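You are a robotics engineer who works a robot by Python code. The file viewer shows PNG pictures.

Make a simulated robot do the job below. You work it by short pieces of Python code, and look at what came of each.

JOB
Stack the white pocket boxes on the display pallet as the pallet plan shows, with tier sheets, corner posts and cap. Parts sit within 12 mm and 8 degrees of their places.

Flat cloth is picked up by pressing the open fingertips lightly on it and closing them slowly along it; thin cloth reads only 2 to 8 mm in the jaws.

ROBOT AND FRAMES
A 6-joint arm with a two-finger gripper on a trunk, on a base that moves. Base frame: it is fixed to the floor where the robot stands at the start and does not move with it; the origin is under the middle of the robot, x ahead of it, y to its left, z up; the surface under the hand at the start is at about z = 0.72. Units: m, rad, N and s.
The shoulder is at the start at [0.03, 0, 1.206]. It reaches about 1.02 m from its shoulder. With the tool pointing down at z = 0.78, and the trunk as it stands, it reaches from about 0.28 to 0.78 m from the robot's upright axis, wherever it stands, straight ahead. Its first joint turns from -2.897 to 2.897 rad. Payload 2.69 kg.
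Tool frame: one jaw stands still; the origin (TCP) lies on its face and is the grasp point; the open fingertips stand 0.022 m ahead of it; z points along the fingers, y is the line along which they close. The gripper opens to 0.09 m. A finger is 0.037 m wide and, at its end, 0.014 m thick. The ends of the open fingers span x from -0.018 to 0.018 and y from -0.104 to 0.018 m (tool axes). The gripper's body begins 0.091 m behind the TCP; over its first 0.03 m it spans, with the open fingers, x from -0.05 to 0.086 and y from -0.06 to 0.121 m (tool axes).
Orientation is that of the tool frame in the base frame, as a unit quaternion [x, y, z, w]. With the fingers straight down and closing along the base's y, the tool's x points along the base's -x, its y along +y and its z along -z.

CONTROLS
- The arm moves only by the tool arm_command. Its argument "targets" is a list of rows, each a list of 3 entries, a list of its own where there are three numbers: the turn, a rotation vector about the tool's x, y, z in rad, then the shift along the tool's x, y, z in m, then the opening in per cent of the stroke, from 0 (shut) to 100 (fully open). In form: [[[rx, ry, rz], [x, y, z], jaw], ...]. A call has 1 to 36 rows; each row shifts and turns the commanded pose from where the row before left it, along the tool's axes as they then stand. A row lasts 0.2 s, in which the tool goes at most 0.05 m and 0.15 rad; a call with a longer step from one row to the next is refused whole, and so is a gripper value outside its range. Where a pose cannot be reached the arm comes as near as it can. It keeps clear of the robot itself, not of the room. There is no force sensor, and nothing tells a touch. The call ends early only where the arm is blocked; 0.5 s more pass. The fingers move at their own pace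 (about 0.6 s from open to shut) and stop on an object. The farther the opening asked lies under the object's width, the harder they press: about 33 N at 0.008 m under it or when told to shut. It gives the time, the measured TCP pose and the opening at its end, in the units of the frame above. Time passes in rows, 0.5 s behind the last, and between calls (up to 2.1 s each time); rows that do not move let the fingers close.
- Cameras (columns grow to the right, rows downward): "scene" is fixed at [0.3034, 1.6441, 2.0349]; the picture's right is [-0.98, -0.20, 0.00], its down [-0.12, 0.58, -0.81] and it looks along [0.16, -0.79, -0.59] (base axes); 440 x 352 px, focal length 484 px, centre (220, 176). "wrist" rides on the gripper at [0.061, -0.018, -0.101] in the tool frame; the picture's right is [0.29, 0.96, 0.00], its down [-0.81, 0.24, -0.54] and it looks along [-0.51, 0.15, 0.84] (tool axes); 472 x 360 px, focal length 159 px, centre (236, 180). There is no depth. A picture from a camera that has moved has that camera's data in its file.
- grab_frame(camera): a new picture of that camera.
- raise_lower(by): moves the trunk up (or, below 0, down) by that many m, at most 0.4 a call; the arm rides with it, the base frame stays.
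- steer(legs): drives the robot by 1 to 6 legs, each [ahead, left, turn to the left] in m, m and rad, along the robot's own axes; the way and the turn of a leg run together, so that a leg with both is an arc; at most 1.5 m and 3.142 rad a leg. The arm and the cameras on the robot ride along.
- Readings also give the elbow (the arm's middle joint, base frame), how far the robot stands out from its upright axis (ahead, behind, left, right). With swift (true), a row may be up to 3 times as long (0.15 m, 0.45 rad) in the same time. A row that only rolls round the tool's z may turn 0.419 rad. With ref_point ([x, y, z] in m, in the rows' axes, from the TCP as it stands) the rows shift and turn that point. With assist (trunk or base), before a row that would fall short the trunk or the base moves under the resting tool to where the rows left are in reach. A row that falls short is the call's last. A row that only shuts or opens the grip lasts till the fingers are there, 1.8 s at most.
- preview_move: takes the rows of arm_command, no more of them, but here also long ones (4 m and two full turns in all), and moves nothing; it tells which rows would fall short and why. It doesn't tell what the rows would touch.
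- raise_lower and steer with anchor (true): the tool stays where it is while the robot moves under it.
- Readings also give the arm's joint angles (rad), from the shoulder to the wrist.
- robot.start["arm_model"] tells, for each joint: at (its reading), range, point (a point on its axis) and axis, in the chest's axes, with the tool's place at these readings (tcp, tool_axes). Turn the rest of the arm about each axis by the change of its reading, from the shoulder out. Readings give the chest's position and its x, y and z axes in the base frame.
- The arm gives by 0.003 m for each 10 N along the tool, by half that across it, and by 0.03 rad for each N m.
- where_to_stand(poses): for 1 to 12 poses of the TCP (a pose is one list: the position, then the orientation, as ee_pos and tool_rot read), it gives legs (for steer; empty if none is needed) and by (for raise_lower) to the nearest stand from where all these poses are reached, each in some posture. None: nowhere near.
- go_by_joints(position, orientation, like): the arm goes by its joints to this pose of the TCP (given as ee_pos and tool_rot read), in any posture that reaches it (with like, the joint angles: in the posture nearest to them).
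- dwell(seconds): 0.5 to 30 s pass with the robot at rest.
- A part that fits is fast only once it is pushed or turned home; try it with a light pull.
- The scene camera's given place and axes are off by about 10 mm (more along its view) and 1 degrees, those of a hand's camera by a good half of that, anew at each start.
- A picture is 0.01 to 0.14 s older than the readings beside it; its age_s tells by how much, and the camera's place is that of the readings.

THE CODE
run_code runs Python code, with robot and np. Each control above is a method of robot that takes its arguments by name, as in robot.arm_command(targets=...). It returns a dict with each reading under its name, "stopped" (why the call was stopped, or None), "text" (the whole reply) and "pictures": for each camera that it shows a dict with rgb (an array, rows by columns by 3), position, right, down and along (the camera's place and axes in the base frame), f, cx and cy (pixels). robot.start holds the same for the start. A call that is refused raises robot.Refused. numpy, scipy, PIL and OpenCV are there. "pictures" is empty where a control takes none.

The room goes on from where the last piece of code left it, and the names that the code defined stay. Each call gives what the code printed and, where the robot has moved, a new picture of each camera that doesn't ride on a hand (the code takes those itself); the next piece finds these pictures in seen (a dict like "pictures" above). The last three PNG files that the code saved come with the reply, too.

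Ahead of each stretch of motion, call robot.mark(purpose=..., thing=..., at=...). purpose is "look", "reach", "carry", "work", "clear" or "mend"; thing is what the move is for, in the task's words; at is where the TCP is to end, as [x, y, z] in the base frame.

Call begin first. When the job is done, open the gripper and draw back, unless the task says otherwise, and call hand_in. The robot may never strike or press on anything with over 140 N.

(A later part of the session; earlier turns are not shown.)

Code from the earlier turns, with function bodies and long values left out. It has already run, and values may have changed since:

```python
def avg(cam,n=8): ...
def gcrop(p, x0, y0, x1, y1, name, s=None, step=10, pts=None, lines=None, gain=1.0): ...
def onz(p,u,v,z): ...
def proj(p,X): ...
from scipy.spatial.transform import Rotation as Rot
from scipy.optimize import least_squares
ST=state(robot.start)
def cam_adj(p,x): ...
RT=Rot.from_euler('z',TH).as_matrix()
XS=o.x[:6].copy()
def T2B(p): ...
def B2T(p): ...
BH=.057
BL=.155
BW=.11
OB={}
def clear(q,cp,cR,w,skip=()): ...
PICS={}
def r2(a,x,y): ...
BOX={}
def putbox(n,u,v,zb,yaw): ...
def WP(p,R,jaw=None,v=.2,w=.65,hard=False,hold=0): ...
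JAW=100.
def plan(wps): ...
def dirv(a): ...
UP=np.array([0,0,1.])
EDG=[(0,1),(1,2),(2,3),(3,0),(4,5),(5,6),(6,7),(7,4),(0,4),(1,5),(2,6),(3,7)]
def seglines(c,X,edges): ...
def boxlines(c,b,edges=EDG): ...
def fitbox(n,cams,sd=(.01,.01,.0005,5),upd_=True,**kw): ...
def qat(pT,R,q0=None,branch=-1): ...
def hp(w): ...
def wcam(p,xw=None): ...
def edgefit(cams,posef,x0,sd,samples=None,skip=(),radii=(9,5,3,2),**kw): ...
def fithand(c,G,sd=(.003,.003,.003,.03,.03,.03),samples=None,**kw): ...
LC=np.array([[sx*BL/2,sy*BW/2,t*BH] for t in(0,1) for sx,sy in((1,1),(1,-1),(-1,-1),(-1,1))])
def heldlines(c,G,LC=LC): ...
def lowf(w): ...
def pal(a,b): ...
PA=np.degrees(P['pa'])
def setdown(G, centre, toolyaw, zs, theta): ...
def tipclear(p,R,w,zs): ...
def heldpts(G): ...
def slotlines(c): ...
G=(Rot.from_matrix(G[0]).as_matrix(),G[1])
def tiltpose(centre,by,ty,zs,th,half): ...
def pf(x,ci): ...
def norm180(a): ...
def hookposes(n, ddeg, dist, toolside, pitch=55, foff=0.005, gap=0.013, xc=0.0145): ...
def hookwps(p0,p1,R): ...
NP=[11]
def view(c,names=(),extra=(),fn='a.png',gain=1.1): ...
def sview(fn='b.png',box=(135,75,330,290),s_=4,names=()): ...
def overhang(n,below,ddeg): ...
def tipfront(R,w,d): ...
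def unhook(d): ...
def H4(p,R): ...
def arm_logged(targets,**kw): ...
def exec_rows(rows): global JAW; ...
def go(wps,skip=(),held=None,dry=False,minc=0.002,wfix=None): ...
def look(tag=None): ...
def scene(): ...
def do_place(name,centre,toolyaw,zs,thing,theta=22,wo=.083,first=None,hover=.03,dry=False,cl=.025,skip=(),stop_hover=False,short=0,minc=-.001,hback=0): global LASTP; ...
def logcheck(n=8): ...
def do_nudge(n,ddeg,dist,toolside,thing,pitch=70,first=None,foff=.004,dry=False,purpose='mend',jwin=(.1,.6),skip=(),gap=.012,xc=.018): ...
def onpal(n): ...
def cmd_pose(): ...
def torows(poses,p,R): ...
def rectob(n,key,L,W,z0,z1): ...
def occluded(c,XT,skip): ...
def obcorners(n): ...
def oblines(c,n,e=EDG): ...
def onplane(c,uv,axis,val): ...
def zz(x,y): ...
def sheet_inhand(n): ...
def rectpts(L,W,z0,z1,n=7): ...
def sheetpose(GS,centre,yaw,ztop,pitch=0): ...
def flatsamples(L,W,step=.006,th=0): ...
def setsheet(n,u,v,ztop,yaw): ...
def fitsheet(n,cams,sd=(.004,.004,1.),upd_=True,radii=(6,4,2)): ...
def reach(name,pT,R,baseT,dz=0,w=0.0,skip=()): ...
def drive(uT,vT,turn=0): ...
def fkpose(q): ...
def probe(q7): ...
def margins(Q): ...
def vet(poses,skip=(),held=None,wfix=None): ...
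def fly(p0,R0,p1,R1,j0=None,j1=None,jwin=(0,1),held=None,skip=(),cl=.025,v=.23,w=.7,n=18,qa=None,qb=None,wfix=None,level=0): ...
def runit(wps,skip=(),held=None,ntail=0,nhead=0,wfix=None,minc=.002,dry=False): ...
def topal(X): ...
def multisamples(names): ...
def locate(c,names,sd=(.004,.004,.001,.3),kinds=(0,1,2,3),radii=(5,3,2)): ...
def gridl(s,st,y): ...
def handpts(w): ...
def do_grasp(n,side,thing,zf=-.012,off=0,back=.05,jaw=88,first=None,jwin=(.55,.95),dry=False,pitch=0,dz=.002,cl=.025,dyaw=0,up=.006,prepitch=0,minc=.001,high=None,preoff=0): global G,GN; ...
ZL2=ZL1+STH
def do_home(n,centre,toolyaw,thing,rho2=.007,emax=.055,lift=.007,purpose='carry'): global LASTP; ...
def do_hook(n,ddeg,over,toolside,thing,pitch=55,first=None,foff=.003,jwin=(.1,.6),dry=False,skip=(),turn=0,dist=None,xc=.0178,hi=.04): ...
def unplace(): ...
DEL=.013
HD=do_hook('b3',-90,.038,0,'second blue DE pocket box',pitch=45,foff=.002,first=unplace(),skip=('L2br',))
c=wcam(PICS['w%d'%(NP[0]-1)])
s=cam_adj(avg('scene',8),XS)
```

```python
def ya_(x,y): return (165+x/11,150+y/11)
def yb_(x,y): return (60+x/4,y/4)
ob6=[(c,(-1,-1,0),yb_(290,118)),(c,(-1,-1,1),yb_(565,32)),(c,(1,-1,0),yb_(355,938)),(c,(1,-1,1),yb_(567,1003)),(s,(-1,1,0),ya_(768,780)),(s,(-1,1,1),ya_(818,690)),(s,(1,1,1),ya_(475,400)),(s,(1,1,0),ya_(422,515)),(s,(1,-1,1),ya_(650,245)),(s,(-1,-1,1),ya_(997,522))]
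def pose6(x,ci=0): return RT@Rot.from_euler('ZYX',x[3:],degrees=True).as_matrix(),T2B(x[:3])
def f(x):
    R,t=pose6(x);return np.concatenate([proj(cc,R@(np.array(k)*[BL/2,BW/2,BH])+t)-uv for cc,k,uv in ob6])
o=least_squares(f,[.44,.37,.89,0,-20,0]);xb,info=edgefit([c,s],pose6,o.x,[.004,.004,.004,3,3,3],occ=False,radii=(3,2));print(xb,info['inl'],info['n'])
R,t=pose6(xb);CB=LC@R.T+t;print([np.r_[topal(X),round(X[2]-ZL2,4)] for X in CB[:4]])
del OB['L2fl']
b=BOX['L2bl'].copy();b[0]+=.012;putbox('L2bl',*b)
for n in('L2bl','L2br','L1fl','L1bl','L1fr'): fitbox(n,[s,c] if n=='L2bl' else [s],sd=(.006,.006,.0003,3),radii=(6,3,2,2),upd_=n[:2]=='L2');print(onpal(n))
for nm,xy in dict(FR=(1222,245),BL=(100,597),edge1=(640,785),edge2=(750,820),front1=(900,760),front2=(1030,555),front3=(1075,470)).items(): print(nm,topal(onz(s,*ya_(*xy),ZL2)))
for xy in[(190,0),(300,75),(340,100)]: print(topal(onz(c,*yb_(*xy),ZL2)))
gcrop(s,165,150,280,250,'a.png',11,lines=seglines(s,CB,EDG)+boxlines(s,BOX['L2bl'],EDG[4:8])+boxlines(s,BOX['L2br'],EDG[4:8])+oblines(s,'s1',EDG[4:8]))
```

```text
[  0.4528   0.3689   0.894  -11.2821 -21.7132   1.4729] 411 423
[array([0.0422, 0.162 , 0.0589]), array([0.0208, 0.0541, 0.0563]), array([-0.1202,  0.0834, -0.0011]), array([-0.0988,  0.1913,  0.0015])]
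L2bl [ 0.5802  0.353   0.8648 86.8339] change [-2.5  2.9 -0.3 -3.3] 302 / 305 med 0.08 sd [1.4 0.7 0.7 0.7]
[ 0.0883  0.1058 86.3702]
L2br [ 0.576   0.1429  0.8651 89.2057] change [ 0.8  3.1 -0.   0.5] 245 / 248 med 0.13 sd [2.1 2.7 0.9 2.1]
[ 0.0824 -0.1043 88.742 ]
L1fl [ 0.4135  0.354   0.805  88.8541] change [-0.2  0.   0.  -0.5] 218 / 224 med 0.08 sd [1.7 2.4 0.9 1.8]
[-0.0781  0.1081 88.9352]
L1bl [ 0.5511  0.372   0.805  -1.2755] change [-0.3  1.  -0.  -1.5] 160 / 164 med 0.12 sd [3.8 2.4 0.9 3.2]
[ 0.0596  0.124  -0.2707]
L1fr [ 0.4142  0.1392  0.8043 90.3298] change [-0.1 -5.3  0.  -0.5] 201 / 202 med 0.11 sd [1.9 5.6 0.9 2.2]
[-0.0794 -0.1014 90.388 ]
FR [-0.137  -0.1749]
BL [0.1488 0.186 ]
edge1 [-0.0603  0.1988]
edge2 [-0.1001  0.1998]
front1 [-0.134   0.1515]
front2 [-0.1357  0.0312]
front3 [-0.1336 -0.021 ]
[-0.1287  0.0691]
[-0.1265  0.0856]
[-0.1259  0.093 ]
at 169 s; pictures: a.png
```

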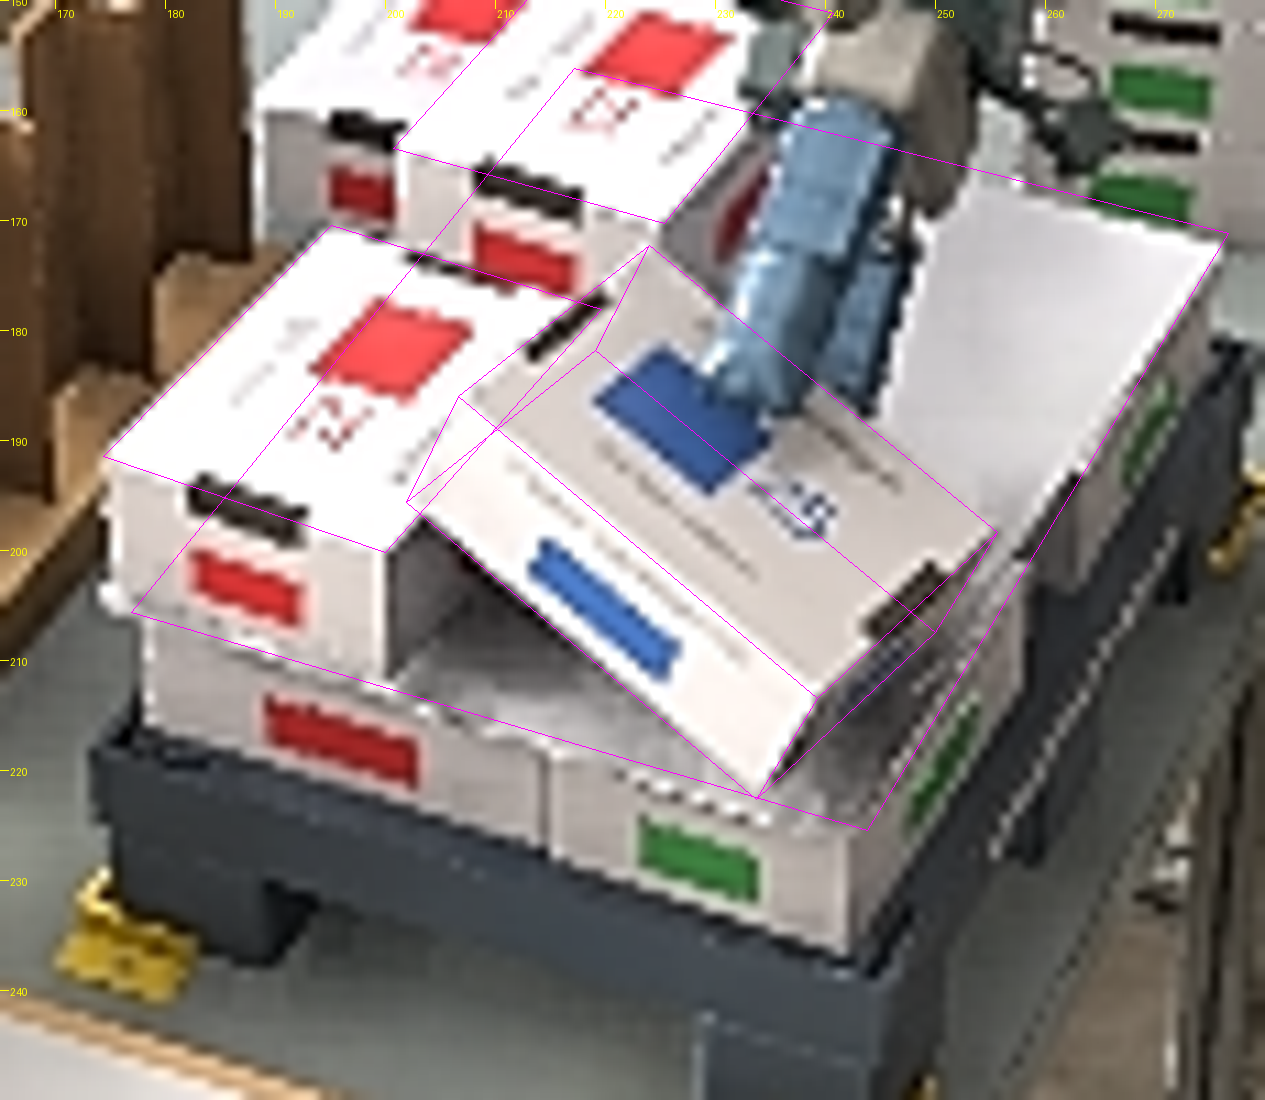

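```python
OB['lean']=(np.array([xb[0]-.01,xb[1],ZL2+.055]),np.array([.085,.058,.055]),xb[3])
setsheet('s1',*pal(.006,.007),ZL2,-92.7+PA);fitsheet('s1',[s,c],sd=(.004,.004,1.5),radii=(4,2,2))
gcrop(s,165,150,290,250,'a.png',10,lines=oblines(s,'s1',EDG[4:8]))
del OB['lean']
Rb,tb=pose6(xb)
def leanpose(off,zf,dz): 
    R=np.c_[-Rb[:,0],Rb[:,2],Rb[:,1]];return B2T(tb+Rb@[off,-BW/2-zf,BH+dz]),R
def boxdist(pT,R,w):
    H=hp(w)@R.T+T2B(pT);L=(H-tb)@Rb-[0,0,BH/2];d_=np.abs(L)-[BL/2,BW/2,BH/2];return round(float((np.linalg.norm(np.maximum(d_,0),axis=1)+np.minimum(d_.max(1),0)).min()),4)
for off in(.015,.022,.03):
    p_,R_=leanpose(off,-.006,.003);q=qat(p_,R_,ST['q']);print(off,p_,np.round(q,2),margins(q).min().round(2),clear(q,ST['cp'],ST['cR'],.066)[:4],boxdist(p_,R_,.066))
print(boxdist(B2T(ST['p']),ST['R'],.075))
```

```text
s1 on pallet [0.006  0.0077] yaw -92.90 table [0.4987 0.2543] 104 105 0.09 [1.3 3.  1.1]
0.015 [0.4352 0.3209 0.9542] [-0.62  1.18  0.    1.96 -0.52 -1.6   1.19] 0.32 [(0.001, 's1', 'mov'), (0.004, 'L1fl', 'mov'), (0.011, 'L1bl', 'mov'), (0.018, 'L1bm', 'mov')] 0.003
0.022 [0.4416 0.3196 0.9568] [-0.61  1.18  0.    1.95 -0.54 -1.59  1.2 ] 0.33 [(0.004, 's1', 'mov'), (0.007, 'L1fl', 'mov'), (0.013, 'L1bl', 'mov'), (0.018, 'L1bm', 'mov')] 0.003
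0.03 [0.4489 0.3182 0.9597] [-0.59  1.17  0.    1.95 -0.55 -1.58  1.2 ] 0.34 [(0.007, 's1', 'mov'), (0.01, 'L1fl', 'mov'), (0.011, 'L1bl', 'mov'), (0.019, 'L1bm', 'mov')] 0.003
-0.0009
at 169 s; pictures: a.png
```

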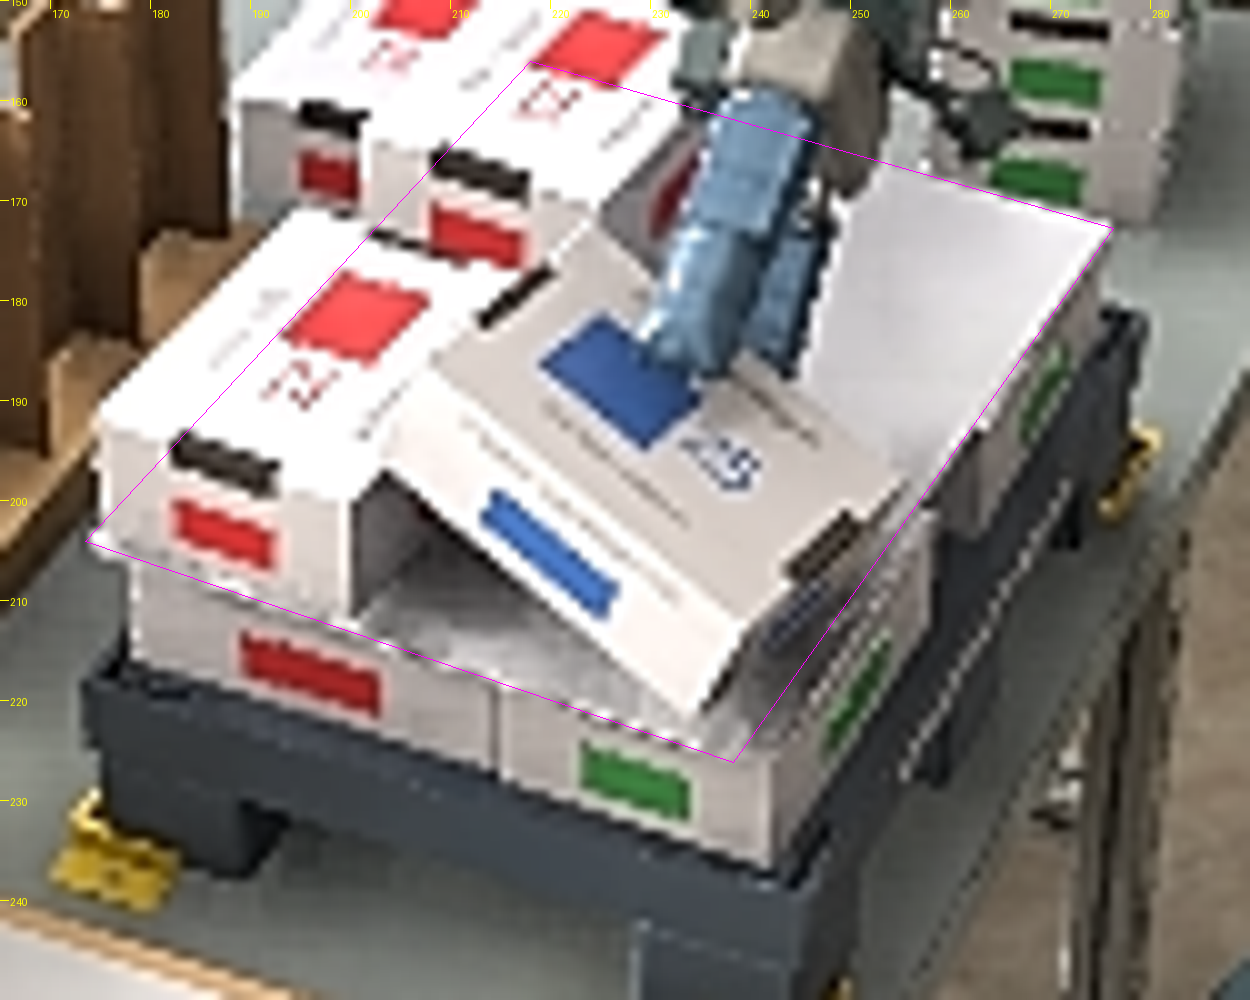

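```python
pl_,Rl=leanpose(.027,-.007,.003);zl=B2T(Rl[:,2]);h=B2T(ST['p'])
robot.mark(purpose='mend',thing='leaning blue DE pocket box: pinch it again',at=T2B(pl_).tolist())
wps=[WP(h+[0,-.012,.007],ST['R'],83,v=.06),WP(h+[-.002,-.04,.006],ST['R'],80,v=.1),WP(pl_-zl*.045+UP*.003,Rl,76,v=.1,w=.5)]
poses=plan(wps);print([boxdist(B2T(p_),R_,j*.0009) for p_,R_,j in poses]);runit(wps)
c=look();s=scene();xb2,info=edgefit([c,s],pose6,xb,[.004,.004,.004,3,3,3],occ=False,radii=(5,3,2));print(xb2,xb2-xb,info['inl'],info['n'],info['med'])
R,t=pose6(xb2);CB=LC@R.T+t;view(c,extra=seglines(c,CB,EDG));gcrop(s,165,150,290,250,'b.png',7,lines=seglines(s,CB,EDG[4:8]))
```

```text
[0.0016, 0.0041, 0.0039, 0.0036, 0.0044, 0.0063, 0.0089, 0.0119, 0.0152, 0.0169]
rows 10 dq 0.12 margin 0.28 near [(0.004, 's1', 'mov', 7), (0.007, 'L1fl', 'mov', 7), (0.014, 'L1bm', 'mov', 7), (0.026, 'L1fr', 'mov', 9)] 
t 171.9 T [0.4391 0.2745 0.9595] yaw 79.1 pitch -1.3 roll -21.6 w 0.069 q [-0.54  1.16  0.    2.06 -0.61 -1.66  1.14] base [ 0.0807 -0.246 ] 0.001 cz 1.2054
err mm [ 1.2 -1.  -1.1]
[  0.4516   0.3686   0.8943 -10.9136 -22.0315   0.0729] [-0.0011 -0.0003  0.0003  0.3685 -0.3183 -1.4001] 361 379 0.13
at 172 s; pictures: scene, a.png, b.png
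```

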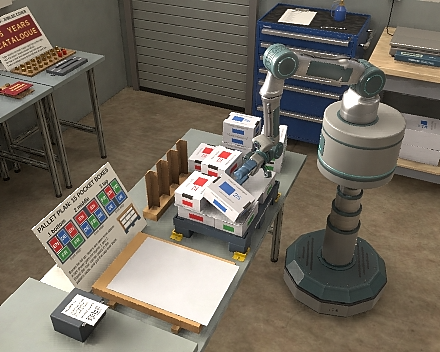

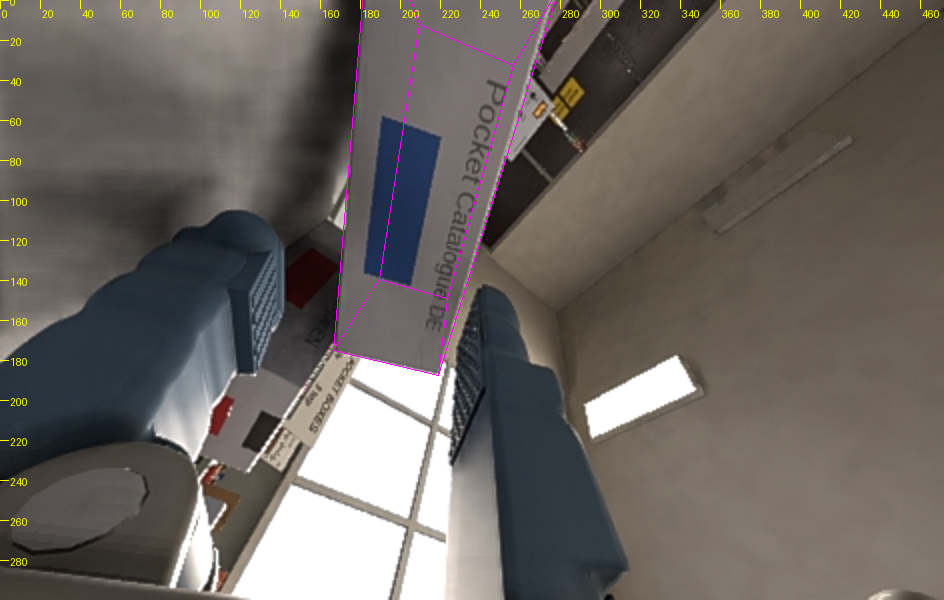

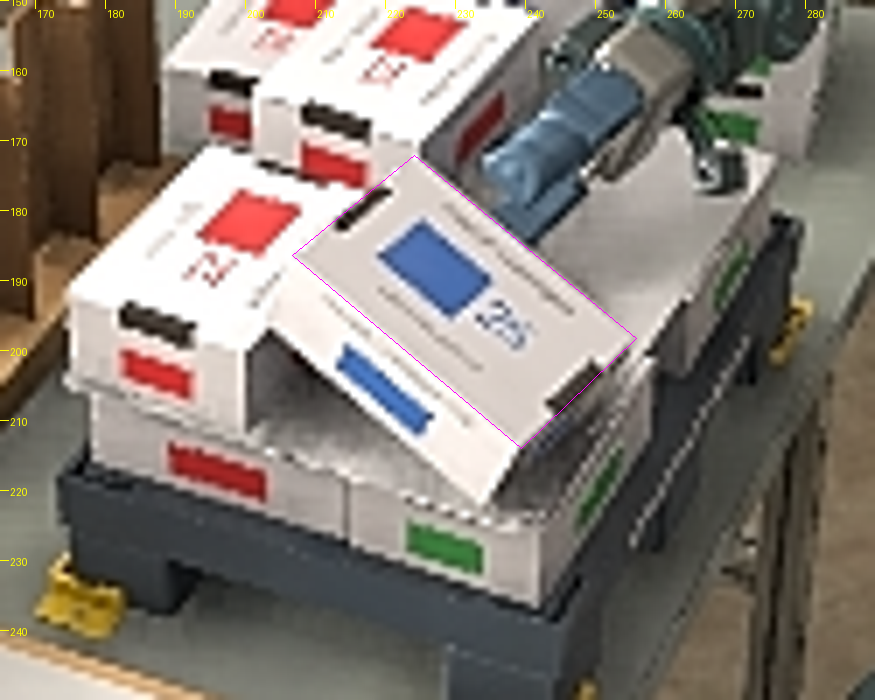

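```python
Rb,tb=pose6(xb2);pl_,Rl=leanpose(.023,-.008,.0035);zl=B2T(Rl[:,2])
wps=[WP(pl_-zl*.03+UP*.001,Rl,76,v=.06),WP(pl_,Rl,76,v=.05,hard=True)]
poses=plan(wps);print([boxdist(B2T(p_),R_,.069) for p_,R_,j in poses]);ok,cc=vet(poses,wfix=.069);assert ok and cc>.002
exec_rows(torows(poses,ST['p'],ST['R'])+[[[0,0,0],[0,0,0],0]])
c=look();G=(ST['R'].T@Rb,ST['R'].T@(tb-ST['p']));G,_=fithand(c,G,sd=(.003,.003,.003,.01,.03,.02),radii=(6,4,2));print(G,ST['w']);view(c,extra=heldlines(c,G))
```

```text
[0.0137, 0.0049, 0.0042, 0.0039, 0.0036, 0.0035]
rows 6 dq 0.03 margin 0.29 near [(0.002, 's1', 'mov', 5), (0.005, 'L1fl', 'mov', 5), (0.012, 'L1bl', 'mov', 4), (0.013, 'L1bm', 'mov', 0)] 
Traceback (most recent call last):
  File "code83", line 4, in <module>
    poses=plan(wps);print([boxdist(B2T(p_),R_,.069) for p_,R_,j in poses]);ok,cc=vet(poses,wfix=.069);assert ok and cc>.002
                                                                                                             ^^^^^^^^^^^^^^
AssertionError
at 172 s; pictures: none, as the robot has not moved
```

```python
pl_,Rl=leanpose(.026,-.008,.0035);zl=B2T(Rl[:,2])
wps=[WP(pl_-zl*.03+UP*.001,Rl,76,v=.06),WP(pl_,Rl,76,v=.05,hard=True)]
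poses=plan(wps);ok,cc=vet(poses,wfix=.069);assert ok and cc>.002
exec_rows(torows(poses,ST['p'],ST['R'])+[[[0,0,0],[0,0,0],0]])
c=look();G=(ST['R'].T@Rb,ST['R'].T@(tb-ST['p']));G,_=fithand(c,G,sd=(.003,.003,.003,.01,.03,.02),radii=(6,4,2));print(G,ST['w']);view(c,extra=heldlines(c,G))
```

```text
rows 6 dq 0.03 margin 0.29 near [(0.003, 's1', 'mov', 0), (0.006, 'L1fl', 'mov', 0), (0.012, 'L1bl', 'mov', 4), (0.013, 'L1bm', 'mov', 0)] 
t 174.8 T [0.4443 0.322  0.9601] yaw 79.3 pitch 0.4 roll -21.9 w 0.0585 q [-0.61  1.14  0.    1.97 -0.54 -1.54  1.2 ] base [ 0.0807 -0.246 ] 0.001 cz 1.2061
in hand change mm [0.1 3.8 0.4] deg [ 2.3  0.8 -0. ] 80 / 81 med 0.21 sd [0.4 0.5 0.8 2.7 0.8 0.5]
(array([[-1.    ,  0.0066,  0.0033],
       [ 0.0031, -0.0339,  0.9994],
       [ 0.0067,  0.9994,  0.0338]]), array([ 0.0257, -0.0589,  0.0466])) 0.0585
at 175 s; pictures: scene, a.png
```

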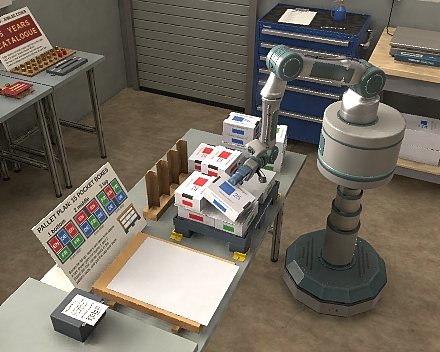

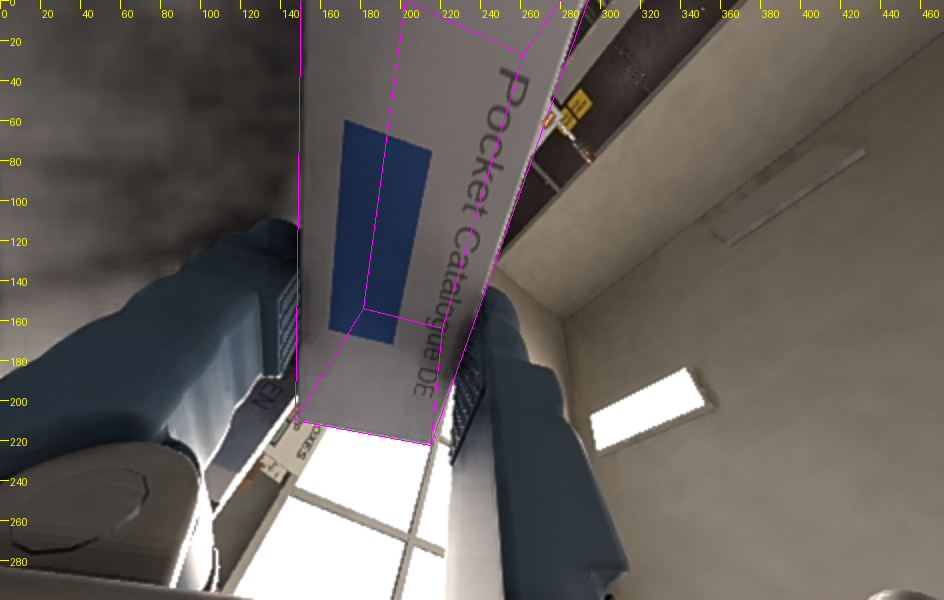

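```python
def flatG(G):
    R,t=G;z=R[:,2];ax=np.cross(z,[0,1,0]);dR=Rot.from_rotvec(ax).as_matrix();piv=np.array([0,-.028,-.008]);t=dR@(t-piv)+piv;t[1]=-.057;return dR@R,t
G=flatG(G);print(G)
SY=OB['s1'][2]+90;SC=OB['s1'][0][:2]
def onsheet(a,b): return r2(np.radians(SY),a,b)+SC
def do_place(name,centre,toolyaw,zs,thing,theta=22,wo=.083,first=None,hover=.03,dry=False,cl=.025,skip=(),stop_hover=True,short=0,minc=-.001,hoff=(0,0,0),purpose='carry',v=.22):
    global LASTP
    ps_,Rs_,half,by=setdown(G,centre,toolyaw,zs+.0005,theta);d=dirv(toolyaw)
    sh=(np.r_[centre,0]-d*half-ps_)@d-tipfront(Rs_,wo,d)-DEL-short;ps_=ps_+d*sh
    print('set short by %.4f, tip clear %.4f'%(-sh,tipclear(ps_,Rs_,wo,zs)))
    robot.mark(purpose=purpose,thing=thing,at=T2B(ps_).tolist());H=heldpts(G)
    if first is None: first=[WP(B2T(ST['p'])+UP*.02-B2T(ST['R'][:,2])*.008,ST['R'],0,v=.12)]
    ps=B2T(first[-1]['p']) if first else B2T(ST['p']);Rs=first[-1]['R'] if first else ST['R']
    w1=first+fly(ps,Rs,ps_+UP*hover+np.array(hoff),Rs_,0,held=H,wfix=.06,v=v,w=.6,cl=cl);w1[-1]['hard']=True
    w2=[WP(ps_+UP*.012+np.array(hoff)*.3,Rs_,0,v=.11),WP(ps_,Rs_,0,v=.05,hard=True)]
    poses=plan(w1);ok,cc=vet(poses[len(first):],held=H,wfix=.06,skip=skip);poses=plan(w1+w2);ok2,cc=vet(poses[len(first):],held=H,wfix=.06,skip=skip);tx=robot.preview_move(targets=torows(poses,ST['p'],ST['R'])[:36])['text']
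    if dry or not tx.startswith('every') or not(ok and ok2) or cc<minc: print(tx,'NOT RUN');assert dry;return
    if stop_hover:
        exec_rows(torows(plan(w1),ST['p'],ST['R']));c=look();print('hover err',np.round((B2T(ST['p'])-B2T(w1[-1]['p']))*1000,1))
        G2,_=fithand(c,G,sd=(.003,.003,.003,.01,.03,.01),radii=(6,4,2));moved=np.abs((LC@G2[0].T+G2[1])-(LC@G[0].T+G[1])).max()
        if moved>.005: view(c,extra=heldlines(c,G));raise RuntimeError('box moved in hand %.4f'%moved)
        poses=plan(w2)
    jo=wo/.0009;Z=[0,0,0]
    exec_rows(torows(poses,ST['p'],ST['R'])+[[Z,Z,0]]+[[Z,Z,float(j)] for j in np.linspace(72,jo,3)])
    c=look();print('set err',np.round((B2T(ST['p'])-ps_)*1000,1));putbox(name,*(centre-d[:2]*short),zs,norm180(by));best=None
    def pf(x,ci): return tiltpose(x[:2],by+x[2],toolyaw+x[2],zs+x[4],x[3],half)
    for th,ds,dy in((0,0,0),(0,.008,0),(0,-.008,0),(0,0,4),(0,0,-4),(6,-.005,0),(12,-.012,0)):
        x,info=edgefit([c],pf,[*(centre+d[:2]*(ds-short)),dy,th,0],[.005,.005,3,3,.002],skip=(name,),radii=(9,6,3,2))
        if best is None or info['inl']>best[1]['inl']: best=(x,info)
    x,info=best;putbox(name,x[0],x[1],zs,norm180(by+x[2]))
    print(name,'off target mm',np.round((x[:2]-centre)*1000,1),'yaw %.1f tilt %.1f dz %.4f'%tuple(x[2:]),info['inl'],info['n'],info['med'],'| past tip %.4f'%((np.r_[x[:2],0]-d*half-B2T(ST['p']))@d-tipfront(ST['R'],ST['w'],d)))
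    R_,t_=pf(x,0);view(c,extra=seglines(c,LC@R_.T+t_,EDG));LASTP=d;sview(names=[name])
h=B2T(ST['p']);f0=[WP(h+[-.004,0,.012],ST['R'],0,v=.05),WP(h+[-.02,0,.025],ST['R'],0,v=.08)]
do_place('L2fl',onsheet(-.0625,.126),90+SY-1,ZL2,'blue DE pocket box: set it down again at layer 2, front left',theta=27,wo=.075,hover=.025,short=.005,first=f0,hoff=(-.006,0,0),purpose='mend',cl=.015,v=.12);print(onpal('L2fl'))
```

```text
(array([[-1.    ,  0.0066,  0.    ],
       [ 0.    , -0.    ,  1.    ],
       [ 0.0066,  1.    ,  0.    ]]), array([ 0.0258, -0.057 ,  0.0477]))
set short by 0.0349, tip clear 0.0059
fly viol 0.000; rows 7 dq 0.14 margin 0.38 near [(0.013, 'L2bl', 'HELD', 6), (0.024, 's1', 'HELD', 0), (0.026, 'L1fl', 'HELD', 3), (0.028, 'L1bl', 'HELD', 6)] 
rows 9 dq 0.14 margin 0.38 near [(0.0, 's1', 'HELD', 8), (0.003, 'L1bl', 'HELD', 8), (0.003, 'L1fl', 'HELD', 8), (0.007, 'L2bl', 'HELD', 8)] 
t 177.6 T [0.4595 0.3352 0.9893] yaw 85.9 pitch 26.1 roll -0.8 w 0.0585 q [-0.58  0.86  0.    1.96 -0.81 -0.88  1.81] base [ 0.0807 -0.246 ] 0.001 cz 1.2061
hover err [ 0.5 -0.1  0.9]
in hand change mm [ 0.1  0.3 -0.2] deg [ 0.1 -0.1 -0.5] 81 / 85 med 0.2 sd [0.4 0.4 0.8 1.5 0.9 0.4]
t 179.5 T [0.4642 0.3365 0.9643] yaw 86.2 pitch 27.6 roll 0.0 w 0.0753 q [-0.58  0.92  0.    1.92 -0.83 -0.87  1.82] base [ 0.0807 -0.246 ] 0.001 cz 1.2066
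set err [0.2 0.6 0.9]
L2fl off target mm [-0.7 -1.3] yaw 1.1 tilt 0.1 dz -0.0001 142 155 0.12 | past tip 0.0171
[-0.0507  0.1354 -2.8359]
at 180 s; pictures: scene, a.png, b.png
```

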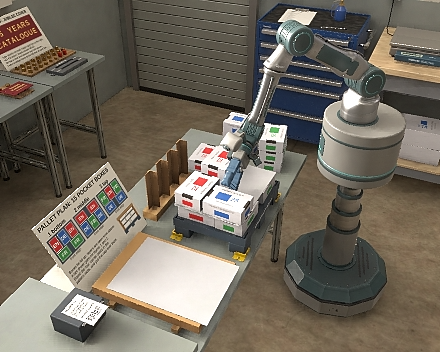

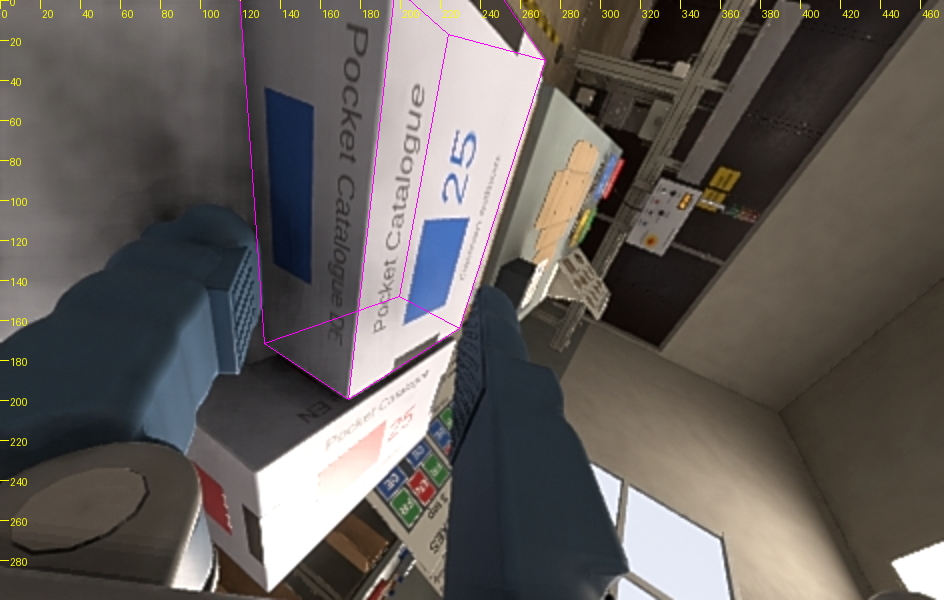

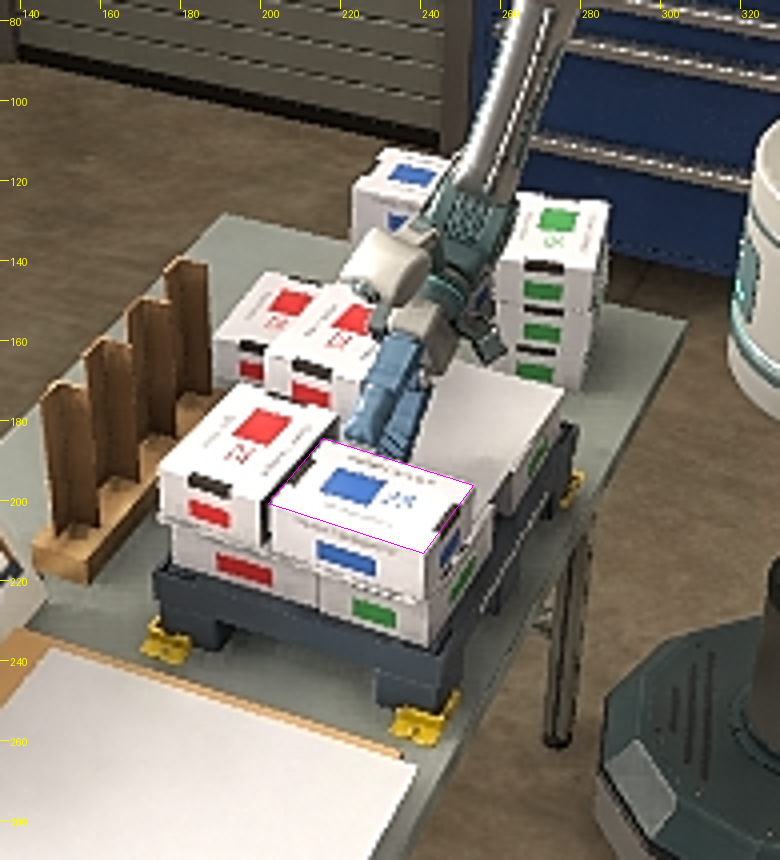

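```python
import inspect, types
for k,o in OB.items(): print(k,np.round(o[0],4),np.round(o[1],4),round(o[2],1))
print(BOX)
print(ST)
print(JAW,LASTP if 'LASTP' in globals() else None)
S=scene()
```

```text
g0 [ 0.4638 -0.1943  0.7473] [0.0775 0.055  0.0285] 101.1
r0 [ 0.7462 -0.0597  0.7473] [0.0775 0.055  0.0285] 92.3
b0 [ 0.6399 -0.2394  0.7473] [0.0775 0.055  0.0285] -0.1
g1 [ 0.4582 -0.1931  0.8044] [0.0775 0.055  0.0285] 100.9
b1 [ 0.6382 -0.2433  0.8044] [0.0775 0.055  0.0285] 0.5
g2 [ 0.4623 -0.19    0.8615] [0.0775 0.055  0.0285] 102.1
b2 [ 0.6359 -0.2388  0.8615] [0.0775 0.055  0.0285] 1.3
table [0.64   0.25   0.6987] [0.321 0.575 0.02 ] 0
table2 [0.64 1.38 0.72] [0.321 0.5   0.06 ] 0
pallet [0.4928 0.2465 0.7622] [0.15   0.2    0.0434] 0.5
posts [0.772  0.247  0.8244] [0.02   0.147  0.1056] 0
cap [0.5387 0.6862 0.7586] [0.199 0.149 0.018] 0.5
L1fr [0.4142 0.1445 0.8328] [0.0775 0.055  0.0285] 90.9
L1fl [0.4138 0.354  0.8335] [0.0775 0.055  0.0285] 89.4
L1br [0.5507 0.117  0.8333] [0.0775 0.055  0.0285] 0.7
L1bm [0.5495 0.2461 0.8335] [0.0775 0.055  0.0285] 0.6
L1bl [0.5513 0.371  0.8335] [0.0775 0.055  0.0285] 0.2
s2 [0.5041 0.6863 0.7782] [0.186  0.136  0.0012] 0.5
battens [0.54  0.686 0.73 ] [0.16  0.17  0.011] 0
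sign0 [0.8635 0.65   0.7544] [0.0965 0.21   0.0356] 0
sign1 [0.8822 0.65   0.7871] [0.0778 0.21   0.0683] 0
sign2 [0.9008 0.65   0.8198] [0.0592 0.21   0.101 ] 0
sign3 [0.9194 0.65   0.8525] [0.0405 0.21   0.1337] 0
s1 [0.4987 0.2543 0.8636] [0.186  0.136  0.0015] -92.4
L2bl [0.5802 0.353  0.8934] [0.0775 0.055  0.0285] 86.8
L2br [0.576  0.1429 0.8936] [0.0775 0.055  0.0285] 89.2
L2fl [0.4409 0.3815 0.8936] [0.0775 0.055  0.0285] -2.4
{'g0': array([  0.4638,  -0.1943,   0.7187, 101.1201]), 'g1': array([  0.4582,  -0.1931,   0.7758, 100.8602]), 'g2': array([  0.4623,  -0.19  ,   0.8329, 102.0942]), 'r0': array([ 0.7462, -0.0597,  0.7187, 92.2981]), 'b0': array([ 0.6399, -0.2394,  0.7187, -0.0512]), 'b1': array([ 0.6382, -0.2433,  0.7758,  0.4593]), 'b2': array([ 0.6359, -0.2388,  0.8329,  1.2617]), 'L1fr': array([ 0.4142,  0.1445,  0.8043, 90.8518]), 'L1fl': array([ 0.4138,  0.354 ,  0.805 , 89.399 ]), 'L1br': array([0.5507, 0.117 , 0.8047, 0.7094]), 'L1bm': array([0.5495, 0.2461, 0.805 , 0.5814]), 'L1bl': array([0.5513, 0.371 , 0.805 , 0.193 ]), 'L2bl': array([ 0.5802,  0.353 ,  0.8648, 86.8339]), 'L2br': array([ 0.576 ,  0.1429,  0.8651, 89.2057]), 'L2fl': array([ 0.4409,  0.3815,  0.8651, -2.3722])}
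{'p': array([0.5313, 0.216 , 0.964 ]), 'R': array([[-0.9534,  0.1405,  0.2671],
       [ 0.3018,  0.4408,  0.8453],
       [ 0.0011,  0.8865, -0.4627]]), 'w': 0.0753, 'q': array([-0.579,  0.918,  0.   ,  1.92 , -0.826, -0.869,  1.82 ]), 'base': array([ 0.0198, -0.2581,  0.001 ]), 'cp': array([ 0.0231, -0.2566,  1.2066]), 'cR': array([[ 1.    ,  0.    ,  0.003 ],
       [ 0.    ,  1.    ,  0.0018],
       [-0.003 , -0.0018,  1.    ]]), 't': 179.5, 'trunk': [-0.275, 0.265], 'p_raw': array([0.531 , 0.2162, 0.9643]), 'R_raw': array([[-0.9532,  0.1406,  0.2678],
       [ 0.3024,  0.4412,  0.8449],
       [ 0.0006,  0.8864, -0.463 ]])}
83.33333333333333 [0.06   0.9982 0.    ]
at 180 s; pictures: none, as the robot has not moved
```

```python
c=look(); s=scene()
view(c,['L2fl','L2bl','L2br'],oblines(c,'s1'))
gcrop(s,135,75,330,290,'b.png',4,step=20,lines=oblines(s,'s1'))
gcrop(s,0,0,440,352,'c.png',2,step=40)
```

```text
at 180 s; pictures: a.png, b.png, c.png
```

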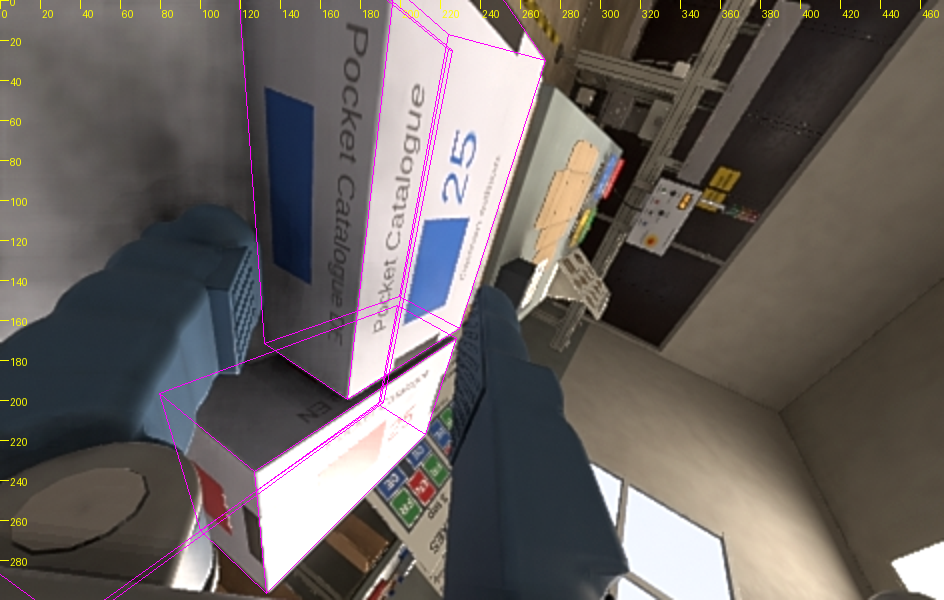

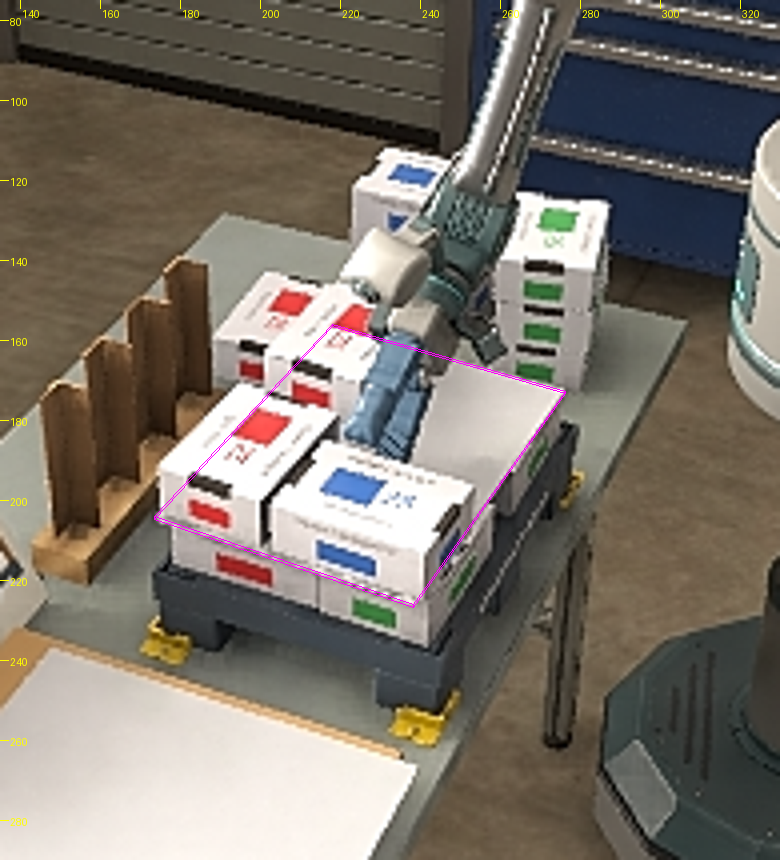

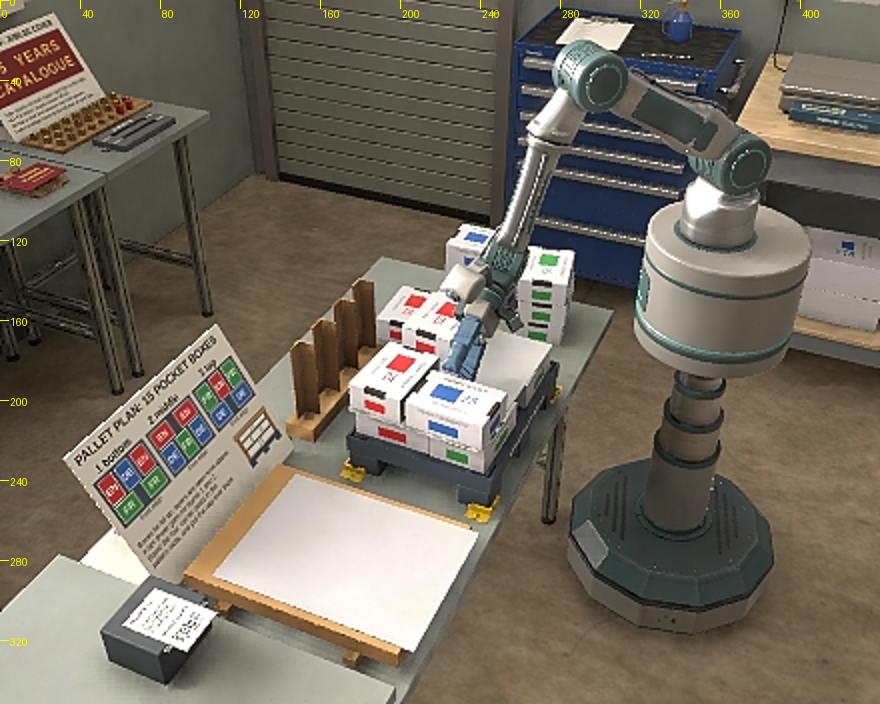

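```python
print(SY,SC)
def shrel(n,sh='s1'):
    cc,h,a=OB[sh];ya=np.radians(a+90 if a<-45 else (a-90 if a>45 else a));b=BOX[n]
    return np.round(np.r_[r2(-ya,*(b[:2]-cc[:2])),norm180(b[3]-np.degrees(ya))],4)
for n in('L2bl','L2br','L2fl'): print(n,shrel(n))
print(overhang('b2','b1',-90))
do_hook('b2',-90,.038,0,'blue DE box',pitch=45,first=unplace(),dry=True)
```

```text
-2.4393997462736507 [0.4987 0.2543]
L2bl [ 0.0773  0.1021 89.2733]
L2br [ 0.082  -0.108  91.6451]
L2fl [-0.0631  0.1247  0.0672]
-0.004497807545644165
fly viol 0.000; free part: rows 14 dq 0.10 margin 0.21 near [(0.014, 's1', 'mov', 0), (0.017, 'L1bm', 'mov', 0), (0.017, 'L1fl', 'mov', 0), (0.021, 'b2', 'mov', 13)] 
rows 20 dq 0.10 margin 0.21 near [(0.014, 's1', 'mov', 0), (0.015, 'g2', 'hinge', 19), (0.017, 'L1bm', 'mov', 0), (0.017, 'L1fl', 'mov', 0)] 
every row is in reach NOT RUN
at 180 s; pictures: scene
```

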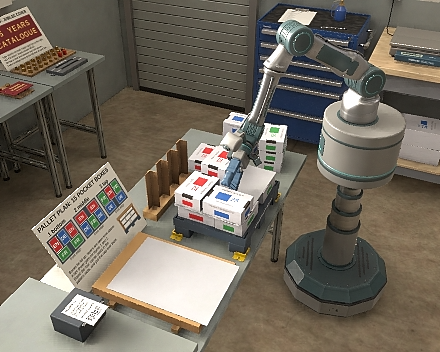

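```python
HD=do_hook('b2',-90,.038,0,'blue DE box',pitch=45,first=unplace())
```

```text
fly viol 0.000; free part: rows 14 dq 0.10 margin 0.21 near [(0.014, 's1', 'mov', 0), (0.017, 'L1bm', 'mov', 0), (0.017, 'L1fl', 'mov', 0), (0.021, 'b2', 'mov', 13)] 
rows 20 dq 0.10 margin 0.21 near [(0.014, 's1', 'mov', 0), (0.015, 'g2', 'hinge', 19), (0.017, 'L1bm', 'mov', 0), (0.017, 'L1fl', 'mov', 0)] 
t 183.9 T [ 0.6384 -0.2083  0.8853] yaw 1.1 pitch 45.0 roll 0.4 w 0.0 q [ 0.17  0.89  0.    2.31  0.05 -0.84  1.58] base [ 0.0807 -0.246 ] 0.001 cz 1.2062
err mm [0.2 0.1 0.3]
b2 [ 0.639  -0.2829  0.8338  2.9538] change [ 2.1 -1.1  0.8  1.7] 276 / 280 med 0.12 sd [0.5 1.9 1.  1. ]
overhang 0.03960719859687102
at 184 s; pictures: scene, a.png, b.png
```

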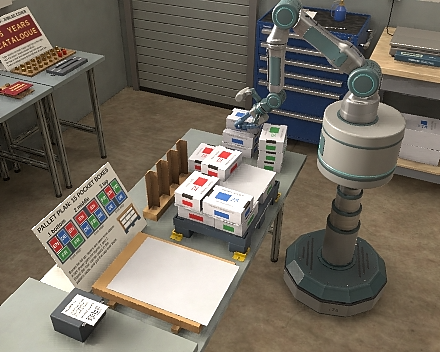

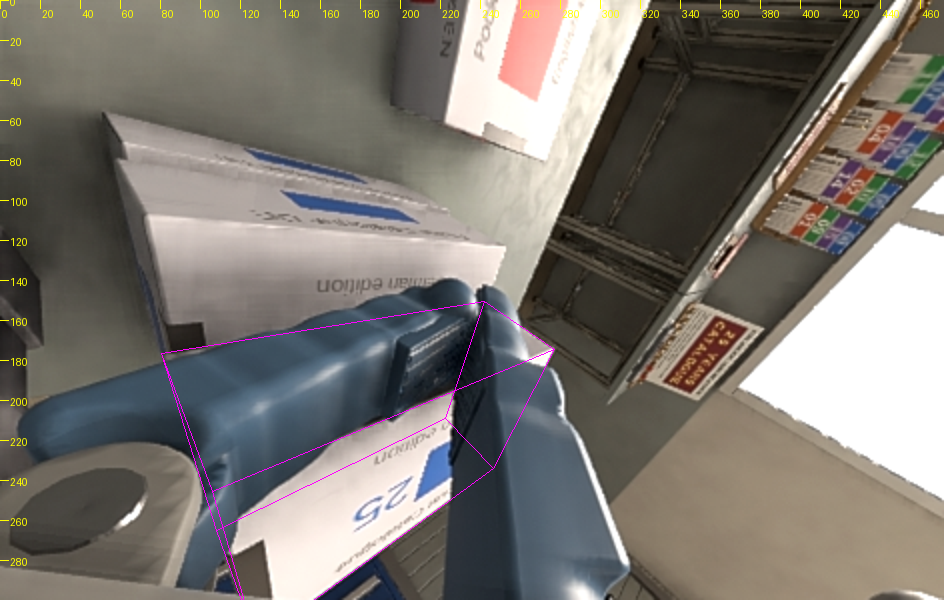

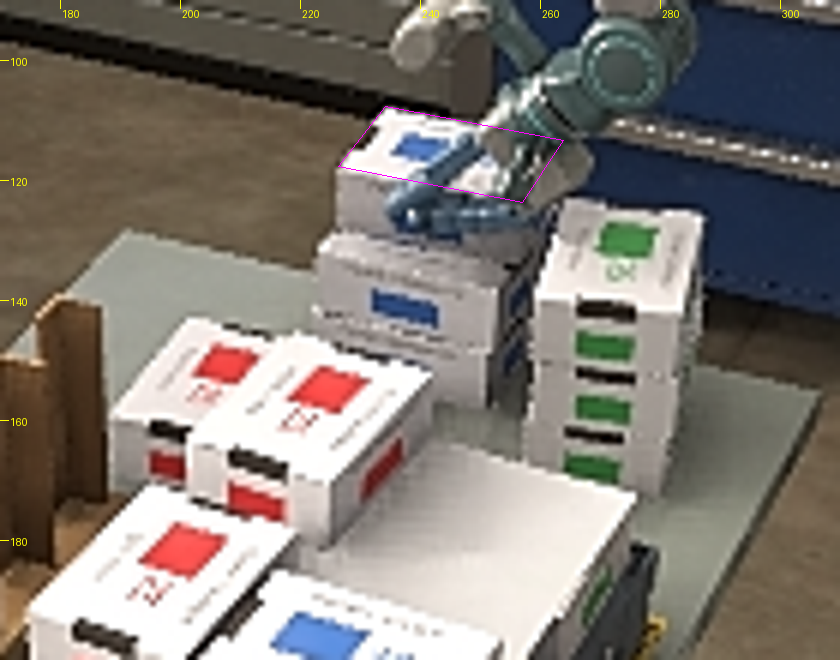

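```python
b=BOX['b2'];putbox('b2',b[0],b[1],0.8329,b[3])
do_grasp('b2',90,'blue DE box',zf=-.009,first=unhook(HD),dry=True)
```

```text
fly viol 0.001; rows 17 dq 0.32 margin 0.08 near [(0.002, 'b2', 'fix', 16), (0.017, 'b1', 'mov', 16), (0.026, 'b0', 'mov', 16), (0.071, 'table', 'mov', 16)] 
every row is in reach NOT RUN
at 184 s; pictures: scene
```

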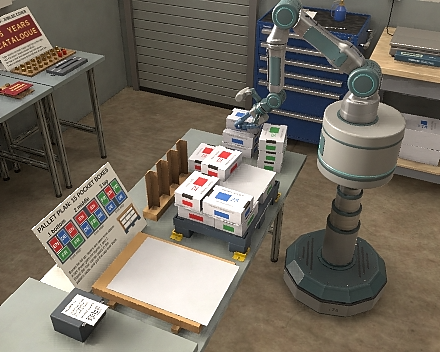

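```python
do_grasp('b2',90,'blue DE box',zf=-.009,first=unhook(HD))
```

```text
fly viol 0.001; rows 17 dq 0.32 margin 0.08 near [(0.002, 'b2', 'fix', 16), (0.017, 'b1', 'mov', 16), (0.026, 'b0', 'mov', 16), (0.071, 'table', 'mov', 16)] 
t 189.8 T [ 0.6407 -0.3291  0.8917] yaw 92.8 pitch 0.2 roll 0.1 w 0.0582 q [ 0.78  1.49  0.    1.12 -2.1  -1.85  2.02] base [ 0.0807 -0.246 ] 0.001 cz 1.2065
T [ 0.6406 -0.3292  0.8915] aim [ 0.6414 -0.3288  0.892 ] w 0.0582
in hand change mm [1.1 1.7 1.2] deg [-0.  -0.3  0.5] 97 / 100 med 0.27 sd [0.5 0.3 0.8 1.4 0.8 0.4]
[ 0.0005 -0.0568  0.0477]
at 190 s; pictures: scene, a.png
```

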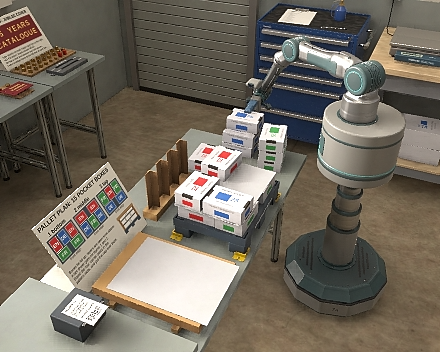

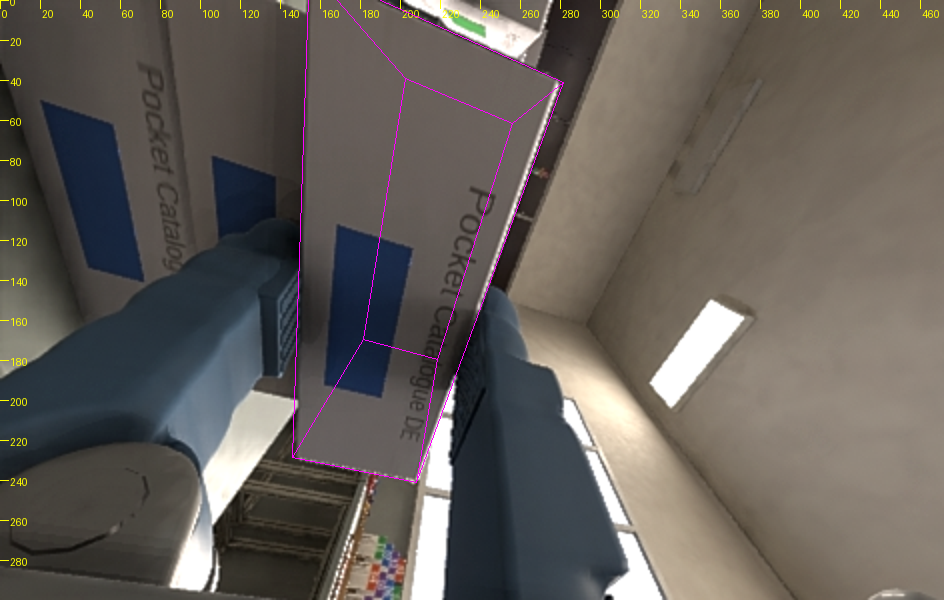

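```python
DEL=.014
cen=onsheet(-.0585,-.128)
do_place('L2fr',cen,90+SY,ZL2,'blue DE box to layer 2, front right',theta=27,wo=.075,hover=.05,hoff=(-.014,0,0),dry=True)
```

```text
set short by 0.0309, tip clear 0.0058
fly viol 0.000; rows 14 dq 0.16 margin 0.10 near [(0.014, 'b1', 'mov', 0), (0.019, 'L2br', 'HELD', 12), (0.023, 'g2', 'HELD', 1), (0.037, 'b1', 'HELD', 0)] 
rows 19 dq 0.16 margin 0.10 near [(0.0, 's1', 'HELD', 18), (0.004, 'L1br', 'HELD', 18), (0.004, 'L1fr', 'HELD', 18), (0.007, 'L2br', 'HELD', 18)] 
every row is in reach NOT RUN
at 190 s; pictures: scene
```

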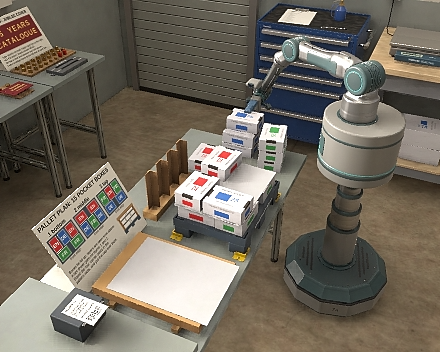

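```python
do_place('L2fr',cen,90+SY,ZL2,'blue DE box to layer 2, front right',theta=27,wo=.075,hover=.05,hoff=(-.014,0,0))
print(shrel('L2fr'),onpal('L2fr'))
```

```text
set short by 0.0309, tip clear 0.0058
fly viol 0.000; rows 14 dq 0.16 margin 0.10 near [(0.014, 'b1', 'mov', 0), (0.019, 'L2br', 'HELD', 12), (0.023, 'g2', 'HELD', 1), (0.037, 'b1', 'HELD', 0)] 
rows 19 dq 0.16 margin 0.10 near [(0.0, 's1', 'HELD', 18), (0.004, 'L1br', 'HELD', 18), (0.004, 'L1fr', 'HELD', 18), (0.007, 'L2br', 'HELD', 18)] 
t 193.9 T [0.4197 0.0883 1.0123] yaw 87.6 pitch 27.5 roll -0.7 w 0.0582 q [-0.13  0.67  0.    2.48 -1.16 -1.1   1.55] base [ 0.0807 -0.246 ] 0.001 cz 1.2062
hover err [-0.3  0.2 -0. ]
in hand change mm [-0.4  0.1  0.6] deg [ 0.1 -0.3 -0.7] 92 / 103 med 0.21 sd [0.3 0.3 0.6 1.4 0.7 0.4]
t 196.3 T [0.4336 0.0902 0.9625] yaw 88.0 pitch 26.7 roll 0.0 w 0.075 q [-0.11  0.84  0.    2.39 -1.14 -1.14  1.48] base [ 0.0807 -0.246 ] 0.001 cz 1.2063
set err [0.4 2.2 0.2]
L2fr off target mm [0.2 9.7] yaw 0.9 tilt 0.1 dz -0.0002 201 201 0.12 | past tip 0.0208
[-0.0587 -0.1183  0.886 ] [-0.0587 -0.1075 -2.0171]
at 196 s; pictures: scene, a.png, b.png
```

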